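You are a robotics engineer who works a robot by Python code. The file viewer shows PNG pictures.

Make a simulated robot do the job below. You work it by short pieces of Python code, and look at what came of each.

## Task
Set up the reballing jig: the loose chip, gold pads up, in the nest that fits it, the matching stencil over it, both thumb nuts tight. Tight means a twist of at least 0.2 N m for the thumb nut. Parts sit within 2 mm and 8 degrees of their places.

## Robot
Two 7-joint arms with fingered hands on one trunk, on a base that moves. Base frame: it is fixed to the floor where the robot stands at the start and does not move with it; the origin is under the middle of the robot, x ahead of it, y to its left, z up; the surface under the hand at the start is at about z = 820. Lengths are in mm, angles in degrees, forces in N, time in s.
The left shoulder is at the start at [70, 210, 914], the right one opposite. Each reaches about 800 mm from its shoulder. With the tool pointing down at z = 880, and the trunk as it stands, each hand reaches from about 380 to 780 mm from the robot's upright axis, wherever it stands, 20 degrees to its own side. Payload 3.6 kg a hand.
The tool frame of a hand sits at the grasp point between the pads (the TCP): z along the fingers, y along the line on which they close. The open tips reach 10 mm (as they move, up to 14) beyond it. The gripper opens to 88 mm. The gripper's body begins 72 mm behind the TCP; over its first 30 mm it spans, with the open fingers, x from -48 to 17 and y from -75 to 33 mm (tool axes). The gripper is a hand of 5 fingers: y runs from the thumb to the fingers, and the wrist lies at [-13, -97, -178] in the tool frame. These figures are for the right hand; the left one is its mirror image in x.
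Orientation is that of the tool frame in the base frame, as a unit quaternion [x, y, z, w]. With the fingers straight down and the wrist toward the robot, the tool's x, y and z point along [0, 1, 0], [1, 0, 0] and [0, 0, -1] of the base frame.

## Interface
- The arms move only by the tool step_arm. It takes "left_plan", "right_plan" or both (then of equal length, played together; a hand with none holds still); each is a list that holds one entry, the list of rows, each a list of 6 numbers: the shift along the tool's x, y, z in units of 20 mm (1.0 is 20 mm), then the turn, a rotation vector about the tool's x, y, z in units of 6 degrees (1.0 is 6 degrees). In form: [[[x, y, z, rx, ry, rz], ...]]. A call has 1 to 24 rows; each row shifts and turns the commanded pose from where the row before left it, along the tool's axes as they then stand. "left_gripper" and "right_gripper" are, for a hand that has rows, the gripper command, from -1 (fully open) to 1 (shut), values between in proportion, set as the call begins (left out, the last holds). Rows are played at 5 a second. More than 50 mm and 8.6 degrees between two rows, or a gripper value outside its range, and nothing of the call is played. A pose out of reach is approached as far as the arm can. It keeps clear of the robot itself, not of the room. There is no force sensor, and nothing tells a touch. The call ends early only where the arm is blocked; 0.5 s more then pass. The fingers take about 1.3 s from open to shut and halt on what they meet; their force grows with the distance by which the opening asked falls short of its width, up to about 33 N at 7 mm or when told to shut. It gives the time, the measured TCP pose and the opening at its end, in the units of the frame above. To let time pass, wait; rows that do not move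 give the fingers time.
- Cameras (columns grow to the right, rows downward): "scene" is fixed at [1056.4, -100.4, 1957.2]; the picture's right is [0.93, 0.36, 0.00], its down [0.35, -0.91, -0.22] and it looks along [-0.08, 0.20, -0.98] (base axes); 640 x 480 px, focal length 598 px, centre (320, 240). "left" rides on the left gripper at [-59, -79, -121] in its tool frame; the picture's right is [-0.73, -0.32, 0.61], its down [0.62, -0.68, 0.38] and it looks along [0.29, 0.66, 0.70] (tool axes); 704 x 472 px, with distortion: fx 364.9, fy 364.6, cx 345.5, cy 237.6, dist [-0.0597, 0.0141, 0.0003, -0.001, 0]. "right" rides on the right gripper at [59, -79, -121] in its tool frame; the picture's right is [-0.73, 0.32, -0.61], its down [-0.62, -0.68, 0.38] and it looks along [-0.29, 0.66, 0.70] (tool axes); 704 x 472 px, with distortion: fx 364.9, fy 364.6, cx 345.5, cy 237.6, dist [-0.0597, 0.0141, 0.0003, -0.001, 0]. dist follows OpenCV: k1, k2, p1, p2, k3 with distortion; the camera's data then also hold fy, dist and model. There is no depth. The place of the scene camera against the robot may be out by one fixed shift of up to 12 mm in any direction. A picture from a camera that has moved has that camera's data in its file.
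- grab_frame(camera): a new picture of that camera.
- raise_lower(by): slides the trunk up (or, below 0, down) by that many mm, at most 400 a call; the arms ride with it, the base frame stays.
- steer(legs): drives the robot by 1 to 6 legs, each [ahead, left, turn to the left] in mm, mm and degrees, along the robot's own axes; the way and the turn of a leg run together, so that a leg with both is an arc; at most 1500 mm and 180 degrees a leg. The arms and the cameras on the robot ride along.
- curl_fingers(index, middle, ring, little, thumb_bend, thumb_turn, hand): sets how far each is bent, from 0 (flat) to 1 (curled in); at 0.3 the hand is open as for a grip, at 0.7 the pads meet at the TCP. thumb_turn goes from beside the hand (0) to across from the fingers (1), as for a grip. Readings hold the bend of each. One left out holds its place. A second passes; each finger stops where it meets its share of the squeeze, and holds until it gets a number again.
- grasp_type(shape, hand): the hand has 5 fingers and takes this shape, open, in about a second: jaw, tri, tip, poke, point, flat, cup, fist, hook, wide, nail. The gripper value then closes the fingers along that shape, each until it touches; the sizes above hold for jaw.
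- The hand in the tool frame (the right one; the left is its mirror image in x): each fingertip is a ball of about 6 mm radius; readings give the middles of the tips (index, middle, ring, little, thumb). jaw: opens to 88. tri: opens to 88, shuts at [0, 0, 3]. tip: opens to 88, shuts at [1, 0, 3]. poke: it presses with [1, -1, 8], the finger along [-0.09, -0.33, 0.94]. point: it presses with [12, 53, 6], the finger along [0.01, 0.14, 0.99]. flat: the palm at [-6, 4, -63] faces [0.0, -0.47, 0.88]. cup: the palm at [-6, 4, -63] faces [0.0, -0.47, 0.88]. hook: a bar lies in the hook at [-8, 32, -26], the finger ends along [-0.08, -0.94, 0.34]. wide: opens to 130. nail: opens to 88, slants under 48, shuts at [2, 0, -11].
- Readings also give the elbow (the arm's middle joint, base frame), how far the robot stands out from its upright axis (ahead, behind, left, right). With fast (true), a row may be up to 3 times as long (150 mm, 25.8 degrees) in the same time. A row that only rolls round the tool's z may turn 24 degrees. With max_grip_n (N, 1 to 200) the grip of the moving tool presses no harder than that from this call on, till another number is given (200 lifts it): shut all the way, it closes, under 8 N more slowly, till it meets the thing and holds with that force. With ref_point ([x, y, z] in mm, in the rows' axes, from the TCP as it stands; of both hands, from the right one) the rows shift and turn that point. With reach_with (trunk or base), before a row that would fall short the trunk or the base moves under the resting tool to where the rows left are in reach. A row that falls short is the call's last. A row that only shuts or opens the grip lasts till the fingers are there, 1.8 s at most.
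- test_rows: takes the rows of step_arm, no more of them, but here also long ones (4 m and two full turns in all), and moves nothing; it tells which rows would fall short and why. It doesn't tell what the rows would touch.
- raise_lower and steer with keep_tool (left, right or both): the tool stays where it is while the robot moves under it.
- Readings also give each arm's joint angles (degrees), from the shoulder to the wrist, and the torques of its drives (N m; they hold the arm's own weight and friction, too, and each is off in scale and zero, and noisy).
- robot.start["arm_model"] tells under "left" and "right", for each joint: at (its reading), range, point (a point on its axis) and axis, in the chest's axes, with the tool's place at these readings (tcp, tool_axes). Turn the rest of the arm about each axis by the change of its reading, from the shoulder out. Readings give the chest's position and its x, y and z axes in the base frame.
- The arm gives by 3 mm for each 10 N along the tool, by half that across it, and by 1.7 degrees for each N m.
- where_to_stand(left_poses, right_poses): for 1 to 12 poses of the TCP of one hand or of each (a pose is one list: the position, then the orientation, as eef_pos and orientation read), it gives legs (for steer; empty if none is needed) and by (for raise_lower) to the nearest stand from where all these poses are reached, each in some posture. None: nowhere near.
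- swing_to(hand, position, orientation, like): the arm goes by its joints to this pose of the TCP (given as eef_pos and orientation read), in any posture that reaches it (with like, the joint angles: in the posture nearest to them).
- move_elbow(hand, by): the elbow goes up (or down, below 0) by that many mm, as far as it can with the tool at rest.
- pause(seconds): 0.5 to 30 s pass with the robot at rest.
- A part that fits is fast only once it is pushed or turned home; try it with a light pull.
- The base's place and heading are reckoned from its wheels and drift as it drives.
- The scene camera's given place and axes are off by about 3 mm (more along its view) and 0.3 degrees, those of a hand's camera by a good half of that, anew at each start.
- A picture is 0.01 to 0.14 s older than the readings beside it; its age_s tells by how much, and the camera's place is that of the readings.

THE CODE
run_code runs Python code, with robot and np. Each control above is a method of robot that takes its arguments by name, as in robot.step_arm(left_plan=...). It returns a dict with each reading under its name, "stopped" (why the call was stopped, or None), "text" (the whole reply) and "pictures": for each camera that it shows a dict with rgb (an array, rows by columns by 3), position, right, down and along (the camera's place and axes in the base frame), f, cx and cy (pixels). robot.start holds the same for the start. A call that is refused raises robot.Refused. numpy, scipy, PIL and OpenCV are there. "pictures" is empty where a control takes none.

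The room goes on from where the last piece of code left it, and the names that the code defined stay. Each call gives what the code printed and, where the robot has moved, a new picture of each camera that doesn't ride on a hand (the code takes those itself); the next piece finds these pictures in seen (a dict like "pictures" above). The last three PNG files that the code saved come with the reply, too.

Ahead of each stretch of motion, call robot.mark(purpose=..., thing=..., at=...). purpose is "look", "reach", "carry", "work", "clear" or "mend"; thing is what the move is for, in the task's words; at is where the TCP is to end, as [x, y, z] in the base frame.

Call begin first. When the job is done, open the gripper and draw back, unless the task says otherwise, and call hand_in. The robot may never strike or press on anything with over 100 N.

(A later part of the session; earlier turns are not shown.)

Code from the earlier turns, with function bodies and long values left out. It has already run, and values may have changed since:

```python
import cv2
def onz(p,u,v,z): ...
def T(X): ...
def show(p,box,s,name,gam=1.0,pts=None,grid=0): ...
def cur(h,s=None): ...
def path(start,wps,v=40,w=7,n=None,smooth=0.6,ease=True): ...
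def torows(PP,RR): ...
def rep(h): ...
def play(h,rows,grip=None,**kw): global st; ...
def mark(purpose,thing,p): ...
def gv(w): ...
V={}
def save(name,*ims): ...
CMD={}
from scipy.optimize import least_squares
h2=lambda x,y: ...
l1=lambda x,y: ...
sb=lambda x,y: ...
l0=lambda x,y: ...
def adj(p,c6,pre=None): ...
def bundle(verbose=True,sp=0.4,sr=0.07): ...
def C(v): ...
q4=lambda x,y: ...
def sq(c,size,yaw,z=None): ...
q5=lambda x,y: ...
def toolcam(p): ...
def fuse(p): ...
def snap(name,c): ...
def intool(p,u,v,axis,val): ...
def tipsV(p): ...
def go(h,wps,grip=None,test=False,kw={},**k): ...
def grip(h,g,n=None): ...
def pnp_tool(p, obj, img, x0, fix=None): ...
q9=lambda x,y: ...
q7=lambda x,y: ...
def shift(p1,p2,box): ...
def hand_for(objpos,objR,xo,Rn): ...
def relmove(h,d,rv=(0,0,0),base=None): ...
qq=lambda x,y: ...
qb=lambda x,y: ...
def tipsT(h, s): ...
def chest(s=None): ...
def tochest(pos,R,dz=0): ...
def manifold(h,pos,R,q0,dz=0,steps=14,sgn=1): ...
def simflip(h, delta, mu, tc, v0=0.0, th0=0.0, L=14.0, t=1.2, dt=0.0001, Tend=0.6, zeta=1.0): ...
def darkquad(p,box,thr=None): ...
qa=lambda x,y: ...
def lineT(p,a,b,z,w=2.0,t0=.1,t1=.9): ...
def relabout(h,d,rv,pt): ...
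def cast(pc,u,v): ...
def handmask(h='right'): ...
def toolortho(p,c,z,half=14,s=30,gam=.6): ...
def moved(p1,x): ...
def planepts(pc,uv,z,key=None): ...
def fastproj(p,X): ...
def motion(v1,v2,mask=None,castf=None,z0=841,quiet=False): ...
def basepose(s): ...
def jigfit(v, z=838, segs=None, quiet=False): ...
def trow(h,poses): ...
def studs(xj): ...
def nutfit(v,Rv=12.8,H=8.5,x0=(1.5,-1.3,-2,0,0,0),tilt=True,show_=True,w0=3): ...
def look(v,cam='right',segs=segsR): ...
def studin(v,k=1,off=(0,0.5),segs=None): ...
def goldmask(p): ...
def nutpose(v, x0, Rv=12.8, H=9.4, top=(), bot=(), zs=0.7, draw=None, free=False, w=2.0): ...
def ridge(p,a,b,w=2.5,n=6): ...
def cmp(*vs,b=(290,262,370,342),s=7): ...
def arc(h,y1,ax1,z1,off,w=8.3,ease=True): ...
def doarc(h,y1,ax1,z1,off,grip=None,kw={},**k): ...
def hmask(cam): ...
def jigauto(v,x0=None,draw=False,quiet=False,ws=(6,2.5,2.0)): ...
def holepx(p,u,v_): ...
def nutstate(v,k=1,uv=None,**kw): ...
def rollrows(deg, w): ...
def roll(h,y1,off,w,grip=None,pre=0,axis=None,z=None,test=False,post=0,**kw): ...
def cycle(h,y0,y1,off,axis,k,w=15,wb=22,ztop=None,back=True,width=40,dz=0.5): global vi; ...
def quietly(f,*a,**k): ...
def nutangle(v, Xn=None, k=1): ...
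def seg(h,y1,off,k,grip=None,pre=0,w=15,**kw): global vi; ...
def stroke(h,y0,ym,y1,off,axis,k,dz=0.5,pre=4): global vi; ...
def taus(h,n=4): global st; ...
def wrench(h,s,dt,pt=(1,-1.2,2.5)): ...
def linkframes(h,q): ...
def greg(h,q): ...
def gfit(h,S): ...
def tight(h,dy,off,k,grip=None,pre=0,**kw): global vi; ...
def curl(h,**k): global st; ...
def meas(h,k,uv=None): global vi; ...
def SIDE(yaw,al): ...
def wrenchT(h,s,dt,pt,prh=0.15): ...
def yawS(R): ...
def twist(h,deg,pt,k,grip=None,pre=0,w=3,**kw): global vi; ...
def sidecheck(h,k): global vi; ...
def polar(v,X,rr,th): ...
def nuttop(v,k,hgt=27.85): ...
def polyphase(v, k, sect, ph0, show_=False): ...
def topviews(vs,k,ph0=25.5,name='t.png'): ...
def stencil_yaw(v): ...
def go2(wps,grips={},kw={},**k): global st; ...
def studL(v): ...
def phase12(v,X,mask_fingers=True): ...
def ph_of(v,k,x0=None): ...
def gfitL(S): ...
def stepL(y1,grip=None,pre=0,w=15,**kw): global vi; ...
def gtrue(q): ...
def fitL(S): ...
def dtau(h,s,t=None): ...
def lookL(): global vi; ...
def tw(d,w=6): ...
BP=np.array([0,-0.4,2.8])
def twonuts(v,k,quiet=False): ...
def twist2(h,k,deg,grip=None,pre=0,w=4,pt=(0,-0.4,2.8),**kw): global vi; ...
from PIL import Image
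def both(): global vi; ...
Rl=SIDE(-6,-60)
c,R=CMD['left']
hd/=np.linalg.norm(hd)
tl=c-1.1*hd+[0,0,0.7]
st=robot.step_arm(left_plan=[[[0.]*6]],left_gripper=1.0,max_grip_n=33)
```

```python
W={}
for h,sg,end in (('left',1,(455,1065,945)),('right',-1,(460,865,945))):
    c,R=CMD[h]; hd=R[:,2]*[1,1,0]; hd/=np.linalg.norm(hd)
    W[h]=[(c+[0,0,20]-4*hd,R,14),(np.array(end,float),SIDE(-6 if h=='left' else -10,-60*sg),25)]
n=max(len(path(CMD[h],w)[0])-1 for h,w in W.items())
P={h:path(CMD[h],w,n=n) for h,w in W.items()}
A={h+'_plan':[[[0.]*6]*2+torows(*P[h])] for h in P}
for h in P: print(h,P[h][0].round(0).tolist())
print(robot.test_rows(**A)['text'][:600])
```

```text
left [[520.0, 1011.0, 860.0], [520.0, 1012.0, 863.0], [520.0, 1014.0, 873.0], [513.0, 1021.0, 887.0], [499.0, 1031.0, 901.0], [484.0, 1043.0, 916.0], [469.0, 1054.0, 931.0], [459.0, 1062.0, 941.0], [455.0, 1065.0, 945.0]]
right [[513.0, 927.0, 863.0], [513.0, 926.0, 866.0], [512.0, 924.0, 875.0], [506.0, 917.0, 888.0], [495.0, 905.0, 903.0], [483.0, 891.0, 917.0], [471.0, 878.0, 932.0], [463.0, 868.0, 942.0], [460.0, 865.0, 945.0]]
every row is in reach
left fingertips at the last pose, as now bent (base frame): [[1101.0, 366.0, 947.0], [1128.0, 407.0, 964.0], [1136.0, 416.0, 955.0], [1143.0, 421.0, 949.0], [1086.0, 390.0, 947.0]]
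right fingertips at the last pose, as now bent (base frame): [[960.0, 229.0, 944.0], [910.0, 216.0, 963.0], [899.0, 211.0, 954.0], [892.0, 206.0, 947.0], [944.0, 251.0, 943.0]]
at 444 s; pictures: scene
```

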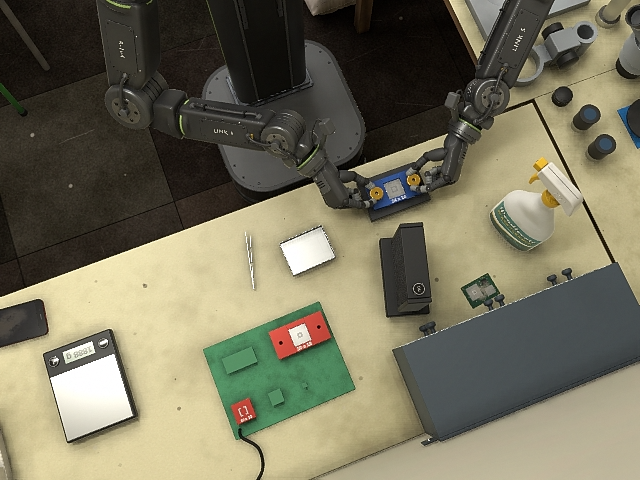

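```python
mark('clear','both thumb nuts',W['right'][-1][0])
st=robot.step_arm(**A,left_gripper=-1.0,right_gripper=-1.0)
for h in P: CMD[h]=(P[h][0][-1],P[h][1][-1]); rep(h)
snap('l183','left'); snap('r183','right'); vi=184
Image.fromarray(np.hstack([V['l183']['rgb'],V['r183']['rgb']])).save('both.png')
sc=robot.grab_frame(camera='scene')['pictures']['scene']
show(sc,(340,140,460,240),8,'jig.png')
s0=robot.start['pictures']['scene']
Image.fromarray(np.hstack([s0['rgb'],sc['rgb']])).resize((1920,720),Image.LANCZOS).save('cmp.png')
```

```text
left t 451.4 stopped None pos [ 455.2 1067.7  947.1] yaw -6.3 zaxis [ -5.6 -49.4 -28.6] w 88.0 
  q [75.4, 78.7, -106.4, 118.8, -12.1, 9.8, 150.1] tau [7.49, 2.75, 4.65, 1.23, 0.25, 0.16, -0.08] 
  tips [[-0.4, 49.0, 1.3], [6.6, -3.0, -40.3], [20.6, -6.5, -46.0], [29.9, -6.8, -52.3], [0.6, -50.2, 0.8]] elbow [ 169.9 1397.3 1157.8]
right t 451.4 stopped None pos [459.8 863.8 945.8] yaw -9.9 zaxis [  8.5  48.9 -28.6] w 82.1 
  q [18.7, 46.1, -47.1, 131.4, 14.4, -42.6, 104.5] tau [7.44, 4.04, 3.59, 3.75, -0.24, 0.68, -0.06] 
  tips [[1.4, 49.1, 2.1], [-8.4, -2.8, -40.1], [-21.2, -5.4, -45.8], [-30.8, -6.8, -51.8], [-0.4, -50.3, 0.8]] elbow [180.2 478.3 976.7]
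at 451 s; pictures: scene, both.png, jig.png, cmp.png
```

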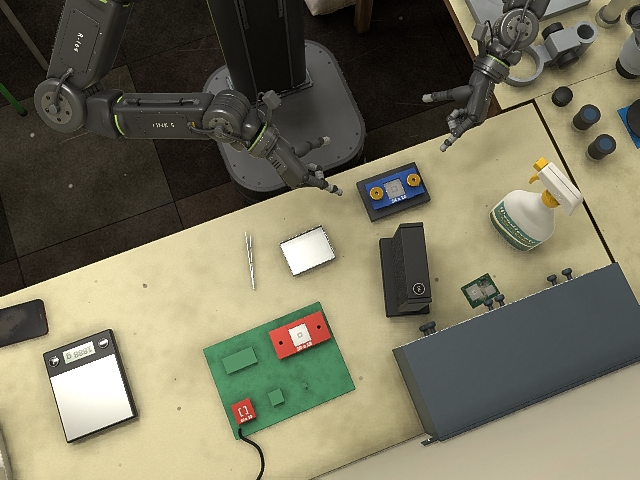

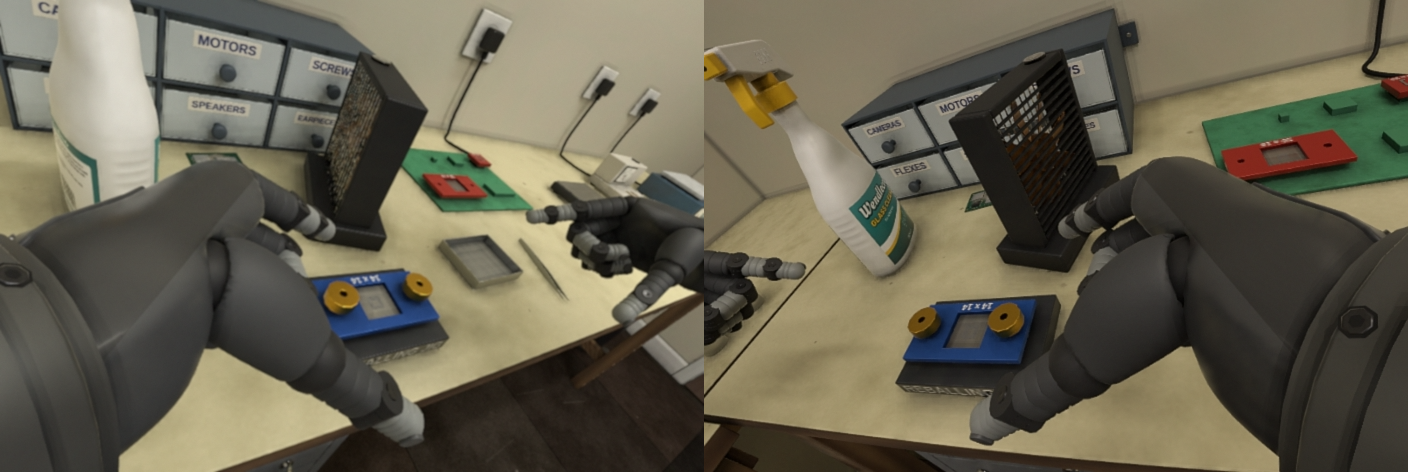

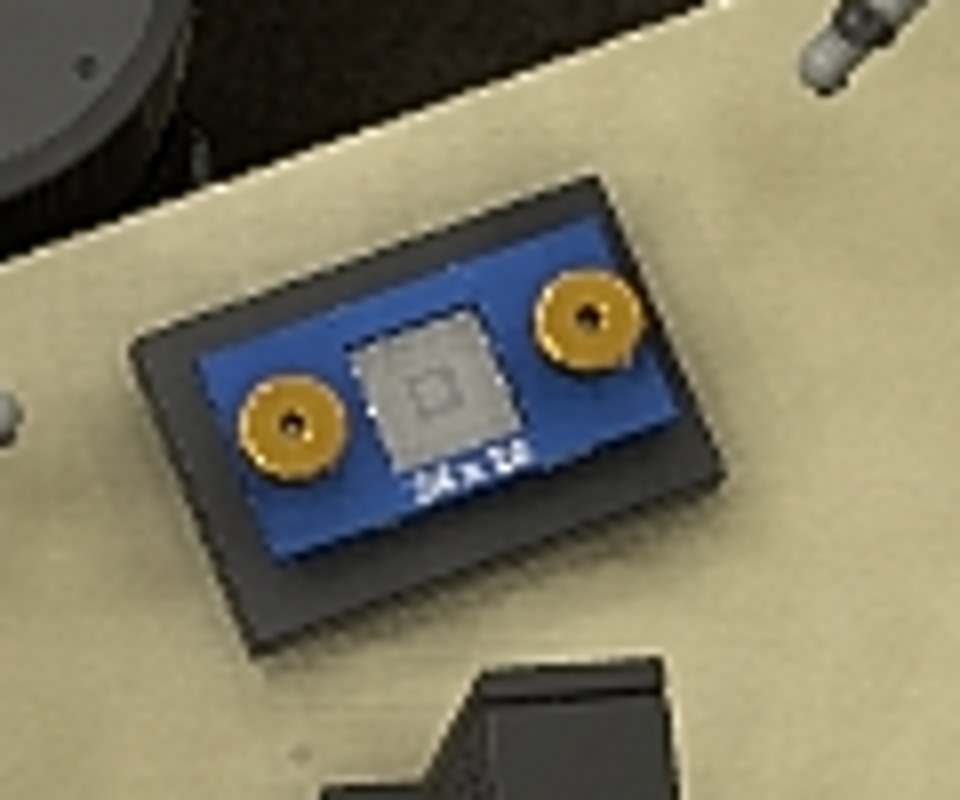

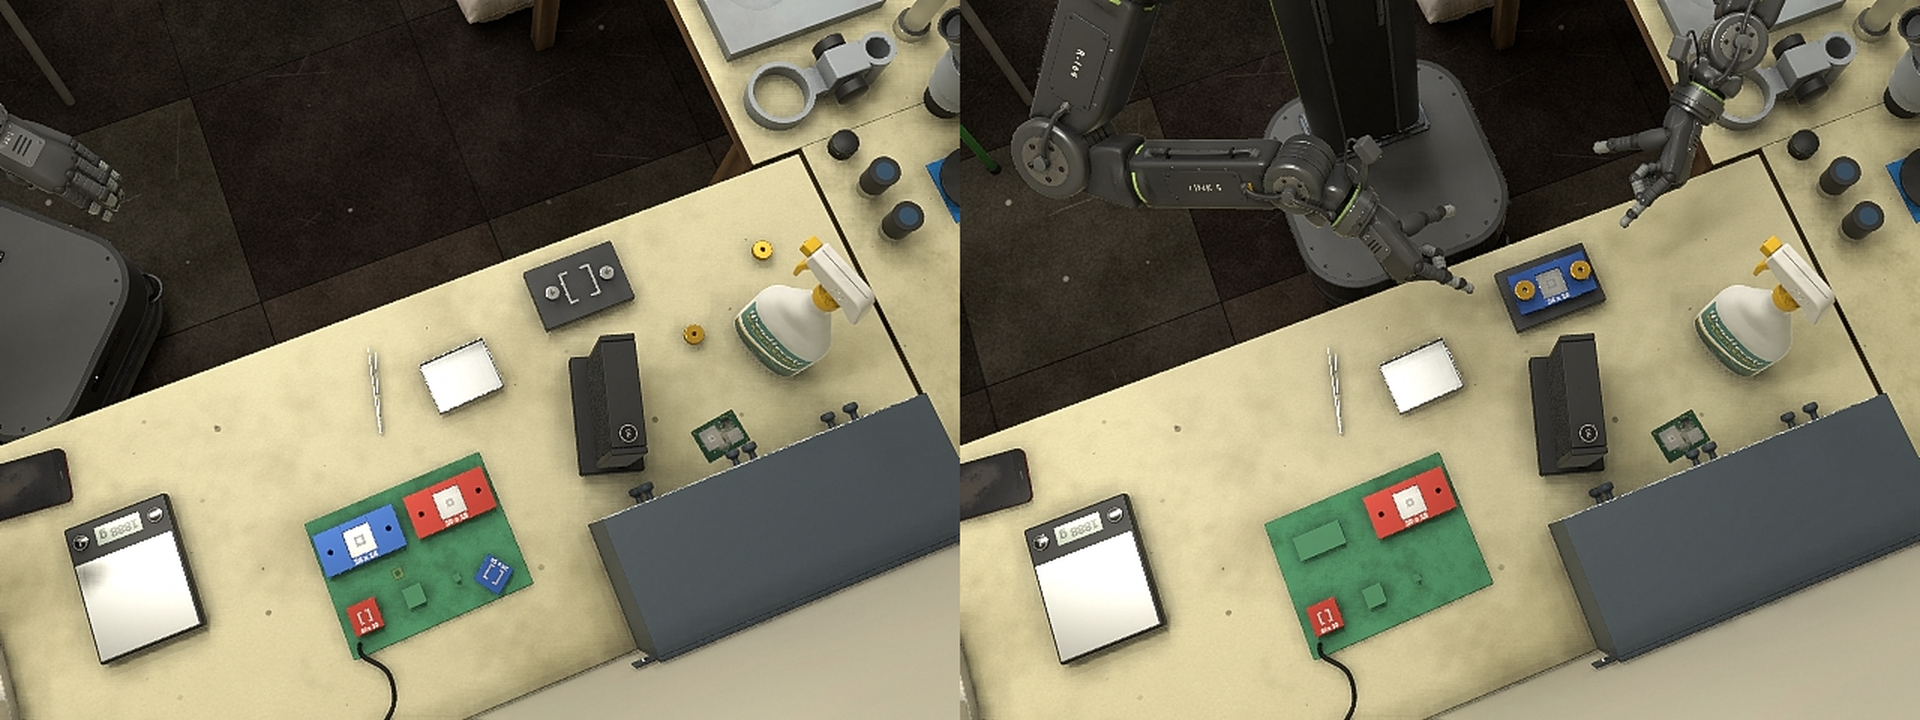

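```python
for v,k in (('l183',0),('r183',1)):
    try: twonuts(v,k)
    except Exception as e: print(v,e)
a=show(V['r183'],(180,280,370,410),5,None,gam=0.75); b=show(V['l183'],(290,250,480,380),5,None,gam=0.75); save('final.png',a,b)
s0c=dict(s0); 
a=show(s0,(335,145,445,235),8,None,grid=10); b=show(sc,(335,145,445,235),8,None,grid=10); save('jigcmp.png',a,b)
def corners(p):
    g=p['rgb'][150:228,340:440].astype(int); m=((g[...,0]<110)&(g[...,1]<110))|((g[...,2]-g[...,0])>30)
    n,lab,stt,_=cv2.connectedComponentsWithStats(cv2.morphologyEx(m.astype('u1'),cv2.MORPH_OPEN,np.ones((3,3),'u1')))
    i=lab[60,45] if lab[60,45] else lab[62,40]
    pts=np.argwhere(lab==i)[:,::-1].astype('f4'); return cv2.minAreaRect(pts)
print(corners(s0),corners(sc))
```

```text
l183 nuts [ 524.7 1002.2  856.2] [521.1 926.1 856.2] jig yaw -2.78 phases/jig L 5.0 R 29.3 | yaw -6.33 (cmd -6.0) rel 8.6 | ahead -53.39 y -77.14 up 89.71
r183 nuts [ 537.  1041.2  816.9] [552.5 966.7 816.9] jig yaw 11.75 phases/jig L 13.1 R 11.0 | yaw -9.90 (cmd -10.0) rel 2.7 | ahead -114.56 y -74.93 up 127.00
((46.011756896972656, 41.895687103271484), (45.879756927490234, 64.75116729736328), 69.86369323730469) ((53.443328857421875, 43.120399475097656), (46.51747512817383, 65.25995635986328), 70.20112609863281)
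at 451 s; pictures: final.png, jigcmp.png
```

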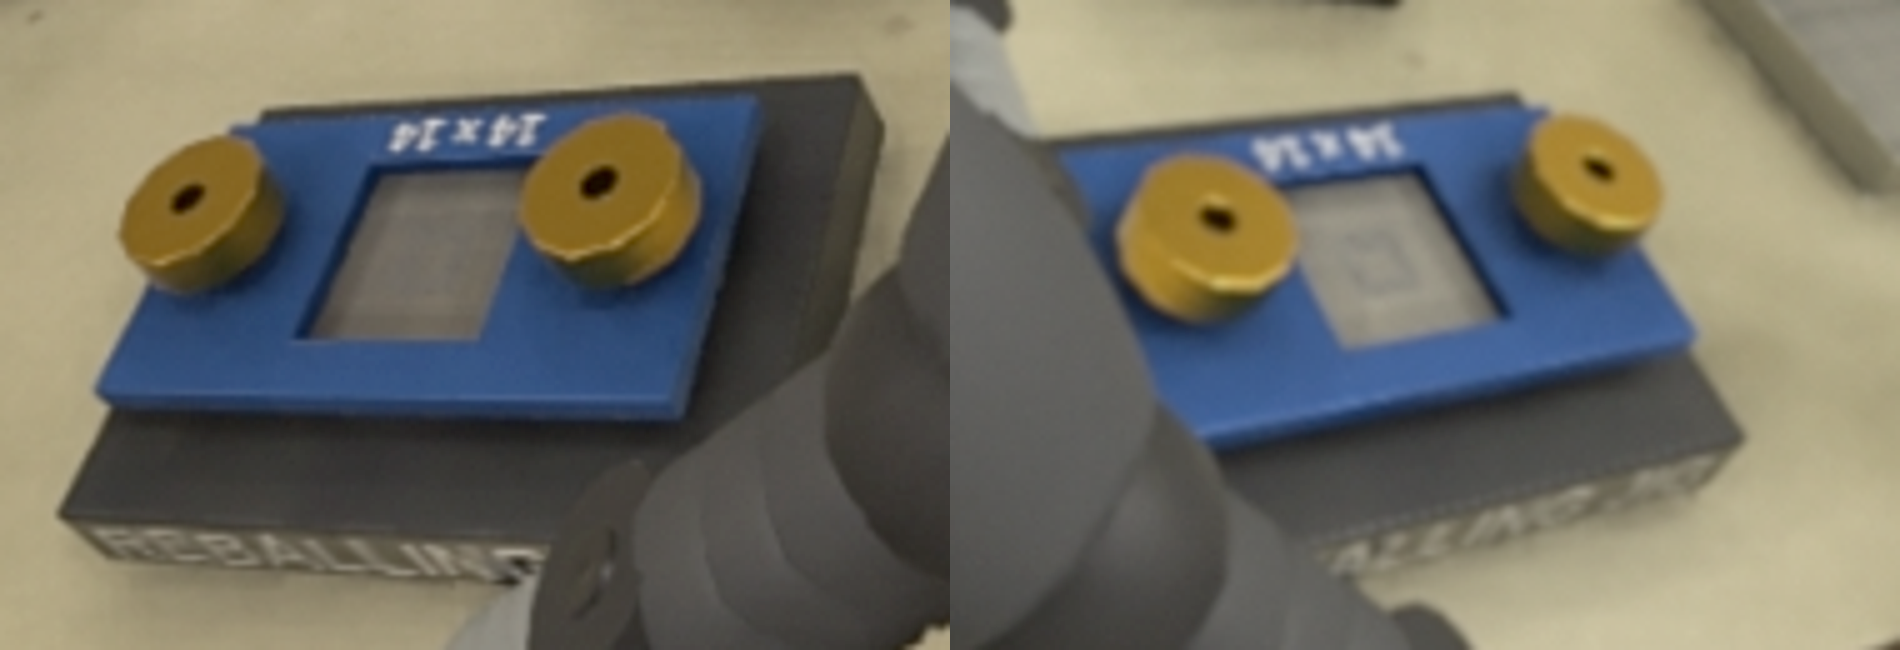

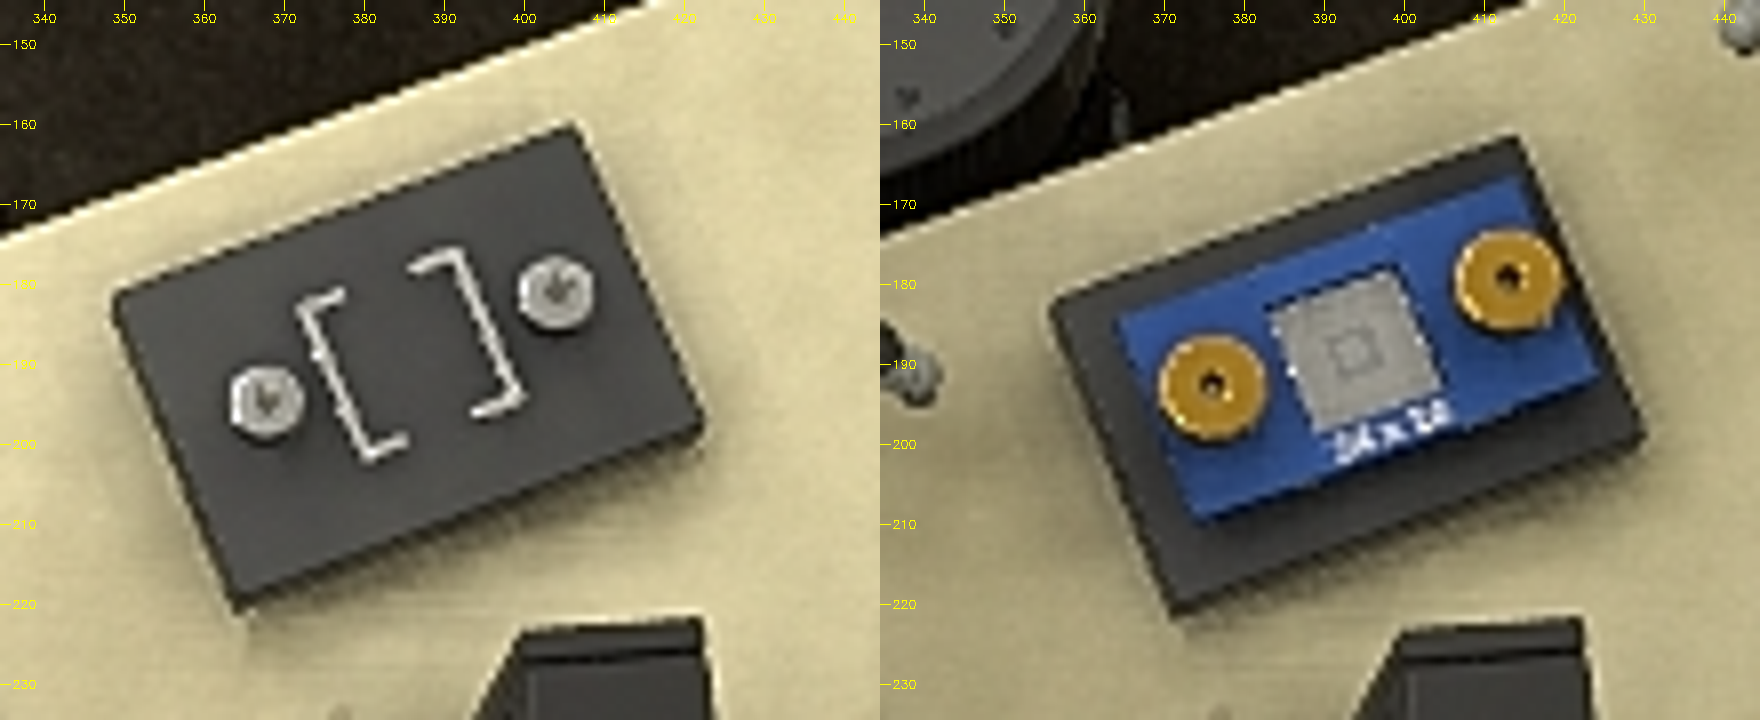

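```python
for v,H in (('r183',[(216.9,319.1),(299.1,315.9)]),('l183',[(342.9,293.1),(418.9,283.1)])):
    pc=C(V[v]); p=V[v]
    Hh=[]
    for (u,w_) in H:
        g=p['rgb'][int(w_)-5:int(w_)+7,int(u)-5:int(u)+7,0].astype(float); m=np.clip(np.median(g)*0.8-g,0,None)
        yy,xx=np.mgrid[int(w_)-5:int(w_)+7,int(u)-5:int(u)+7]; Hh.append(((m*xx).sum()/m.sum(),(m*yy).sum()/m.sum()))
    f=lambda z:[T(onz(pc,*q,z)) for q in Hh]
    z=least_squares(lambda z:[np.linalg.norm(f(z[0])[0]-f(z[0])[1])-76.1],[865]).x[0]; X=f(z); d=X[0]-X[1]; jy=np.degrees(np.arctan2(-d[0],d[1]))
    print(v,np.round(Hh,1).tolist(),X[0].round(1),X[1].round(1),'yaw %.1f'%jy,[(round((phase12(v,x)[0]-jy)%30,1),round(phase12(v,x)[1],2)) for x in X])
```

```text
r183 [[217.0, 319.2], [299.3, 316.1]] [ 516.4 1009.3  866.4] [514.2 933.2 866.4] yaw -1.6 [(np.float64(2.7), np.float64(0.21)), (np.float64(27.7), np.float64(0.18))]
l183 [[343.2, 293.5], [419.3, 283.4]] [ 519.  1008.1  864.4] [516.9 932.  864.4] yaw -1.6 [(np.float64(3.8), np.float64(0.27)), (np.float64(25.5), np.float64(0.21))]
at 451 s; pictures: none, as the robot has not moved
```

Request:
hand_in()

```text
Handed in.
```

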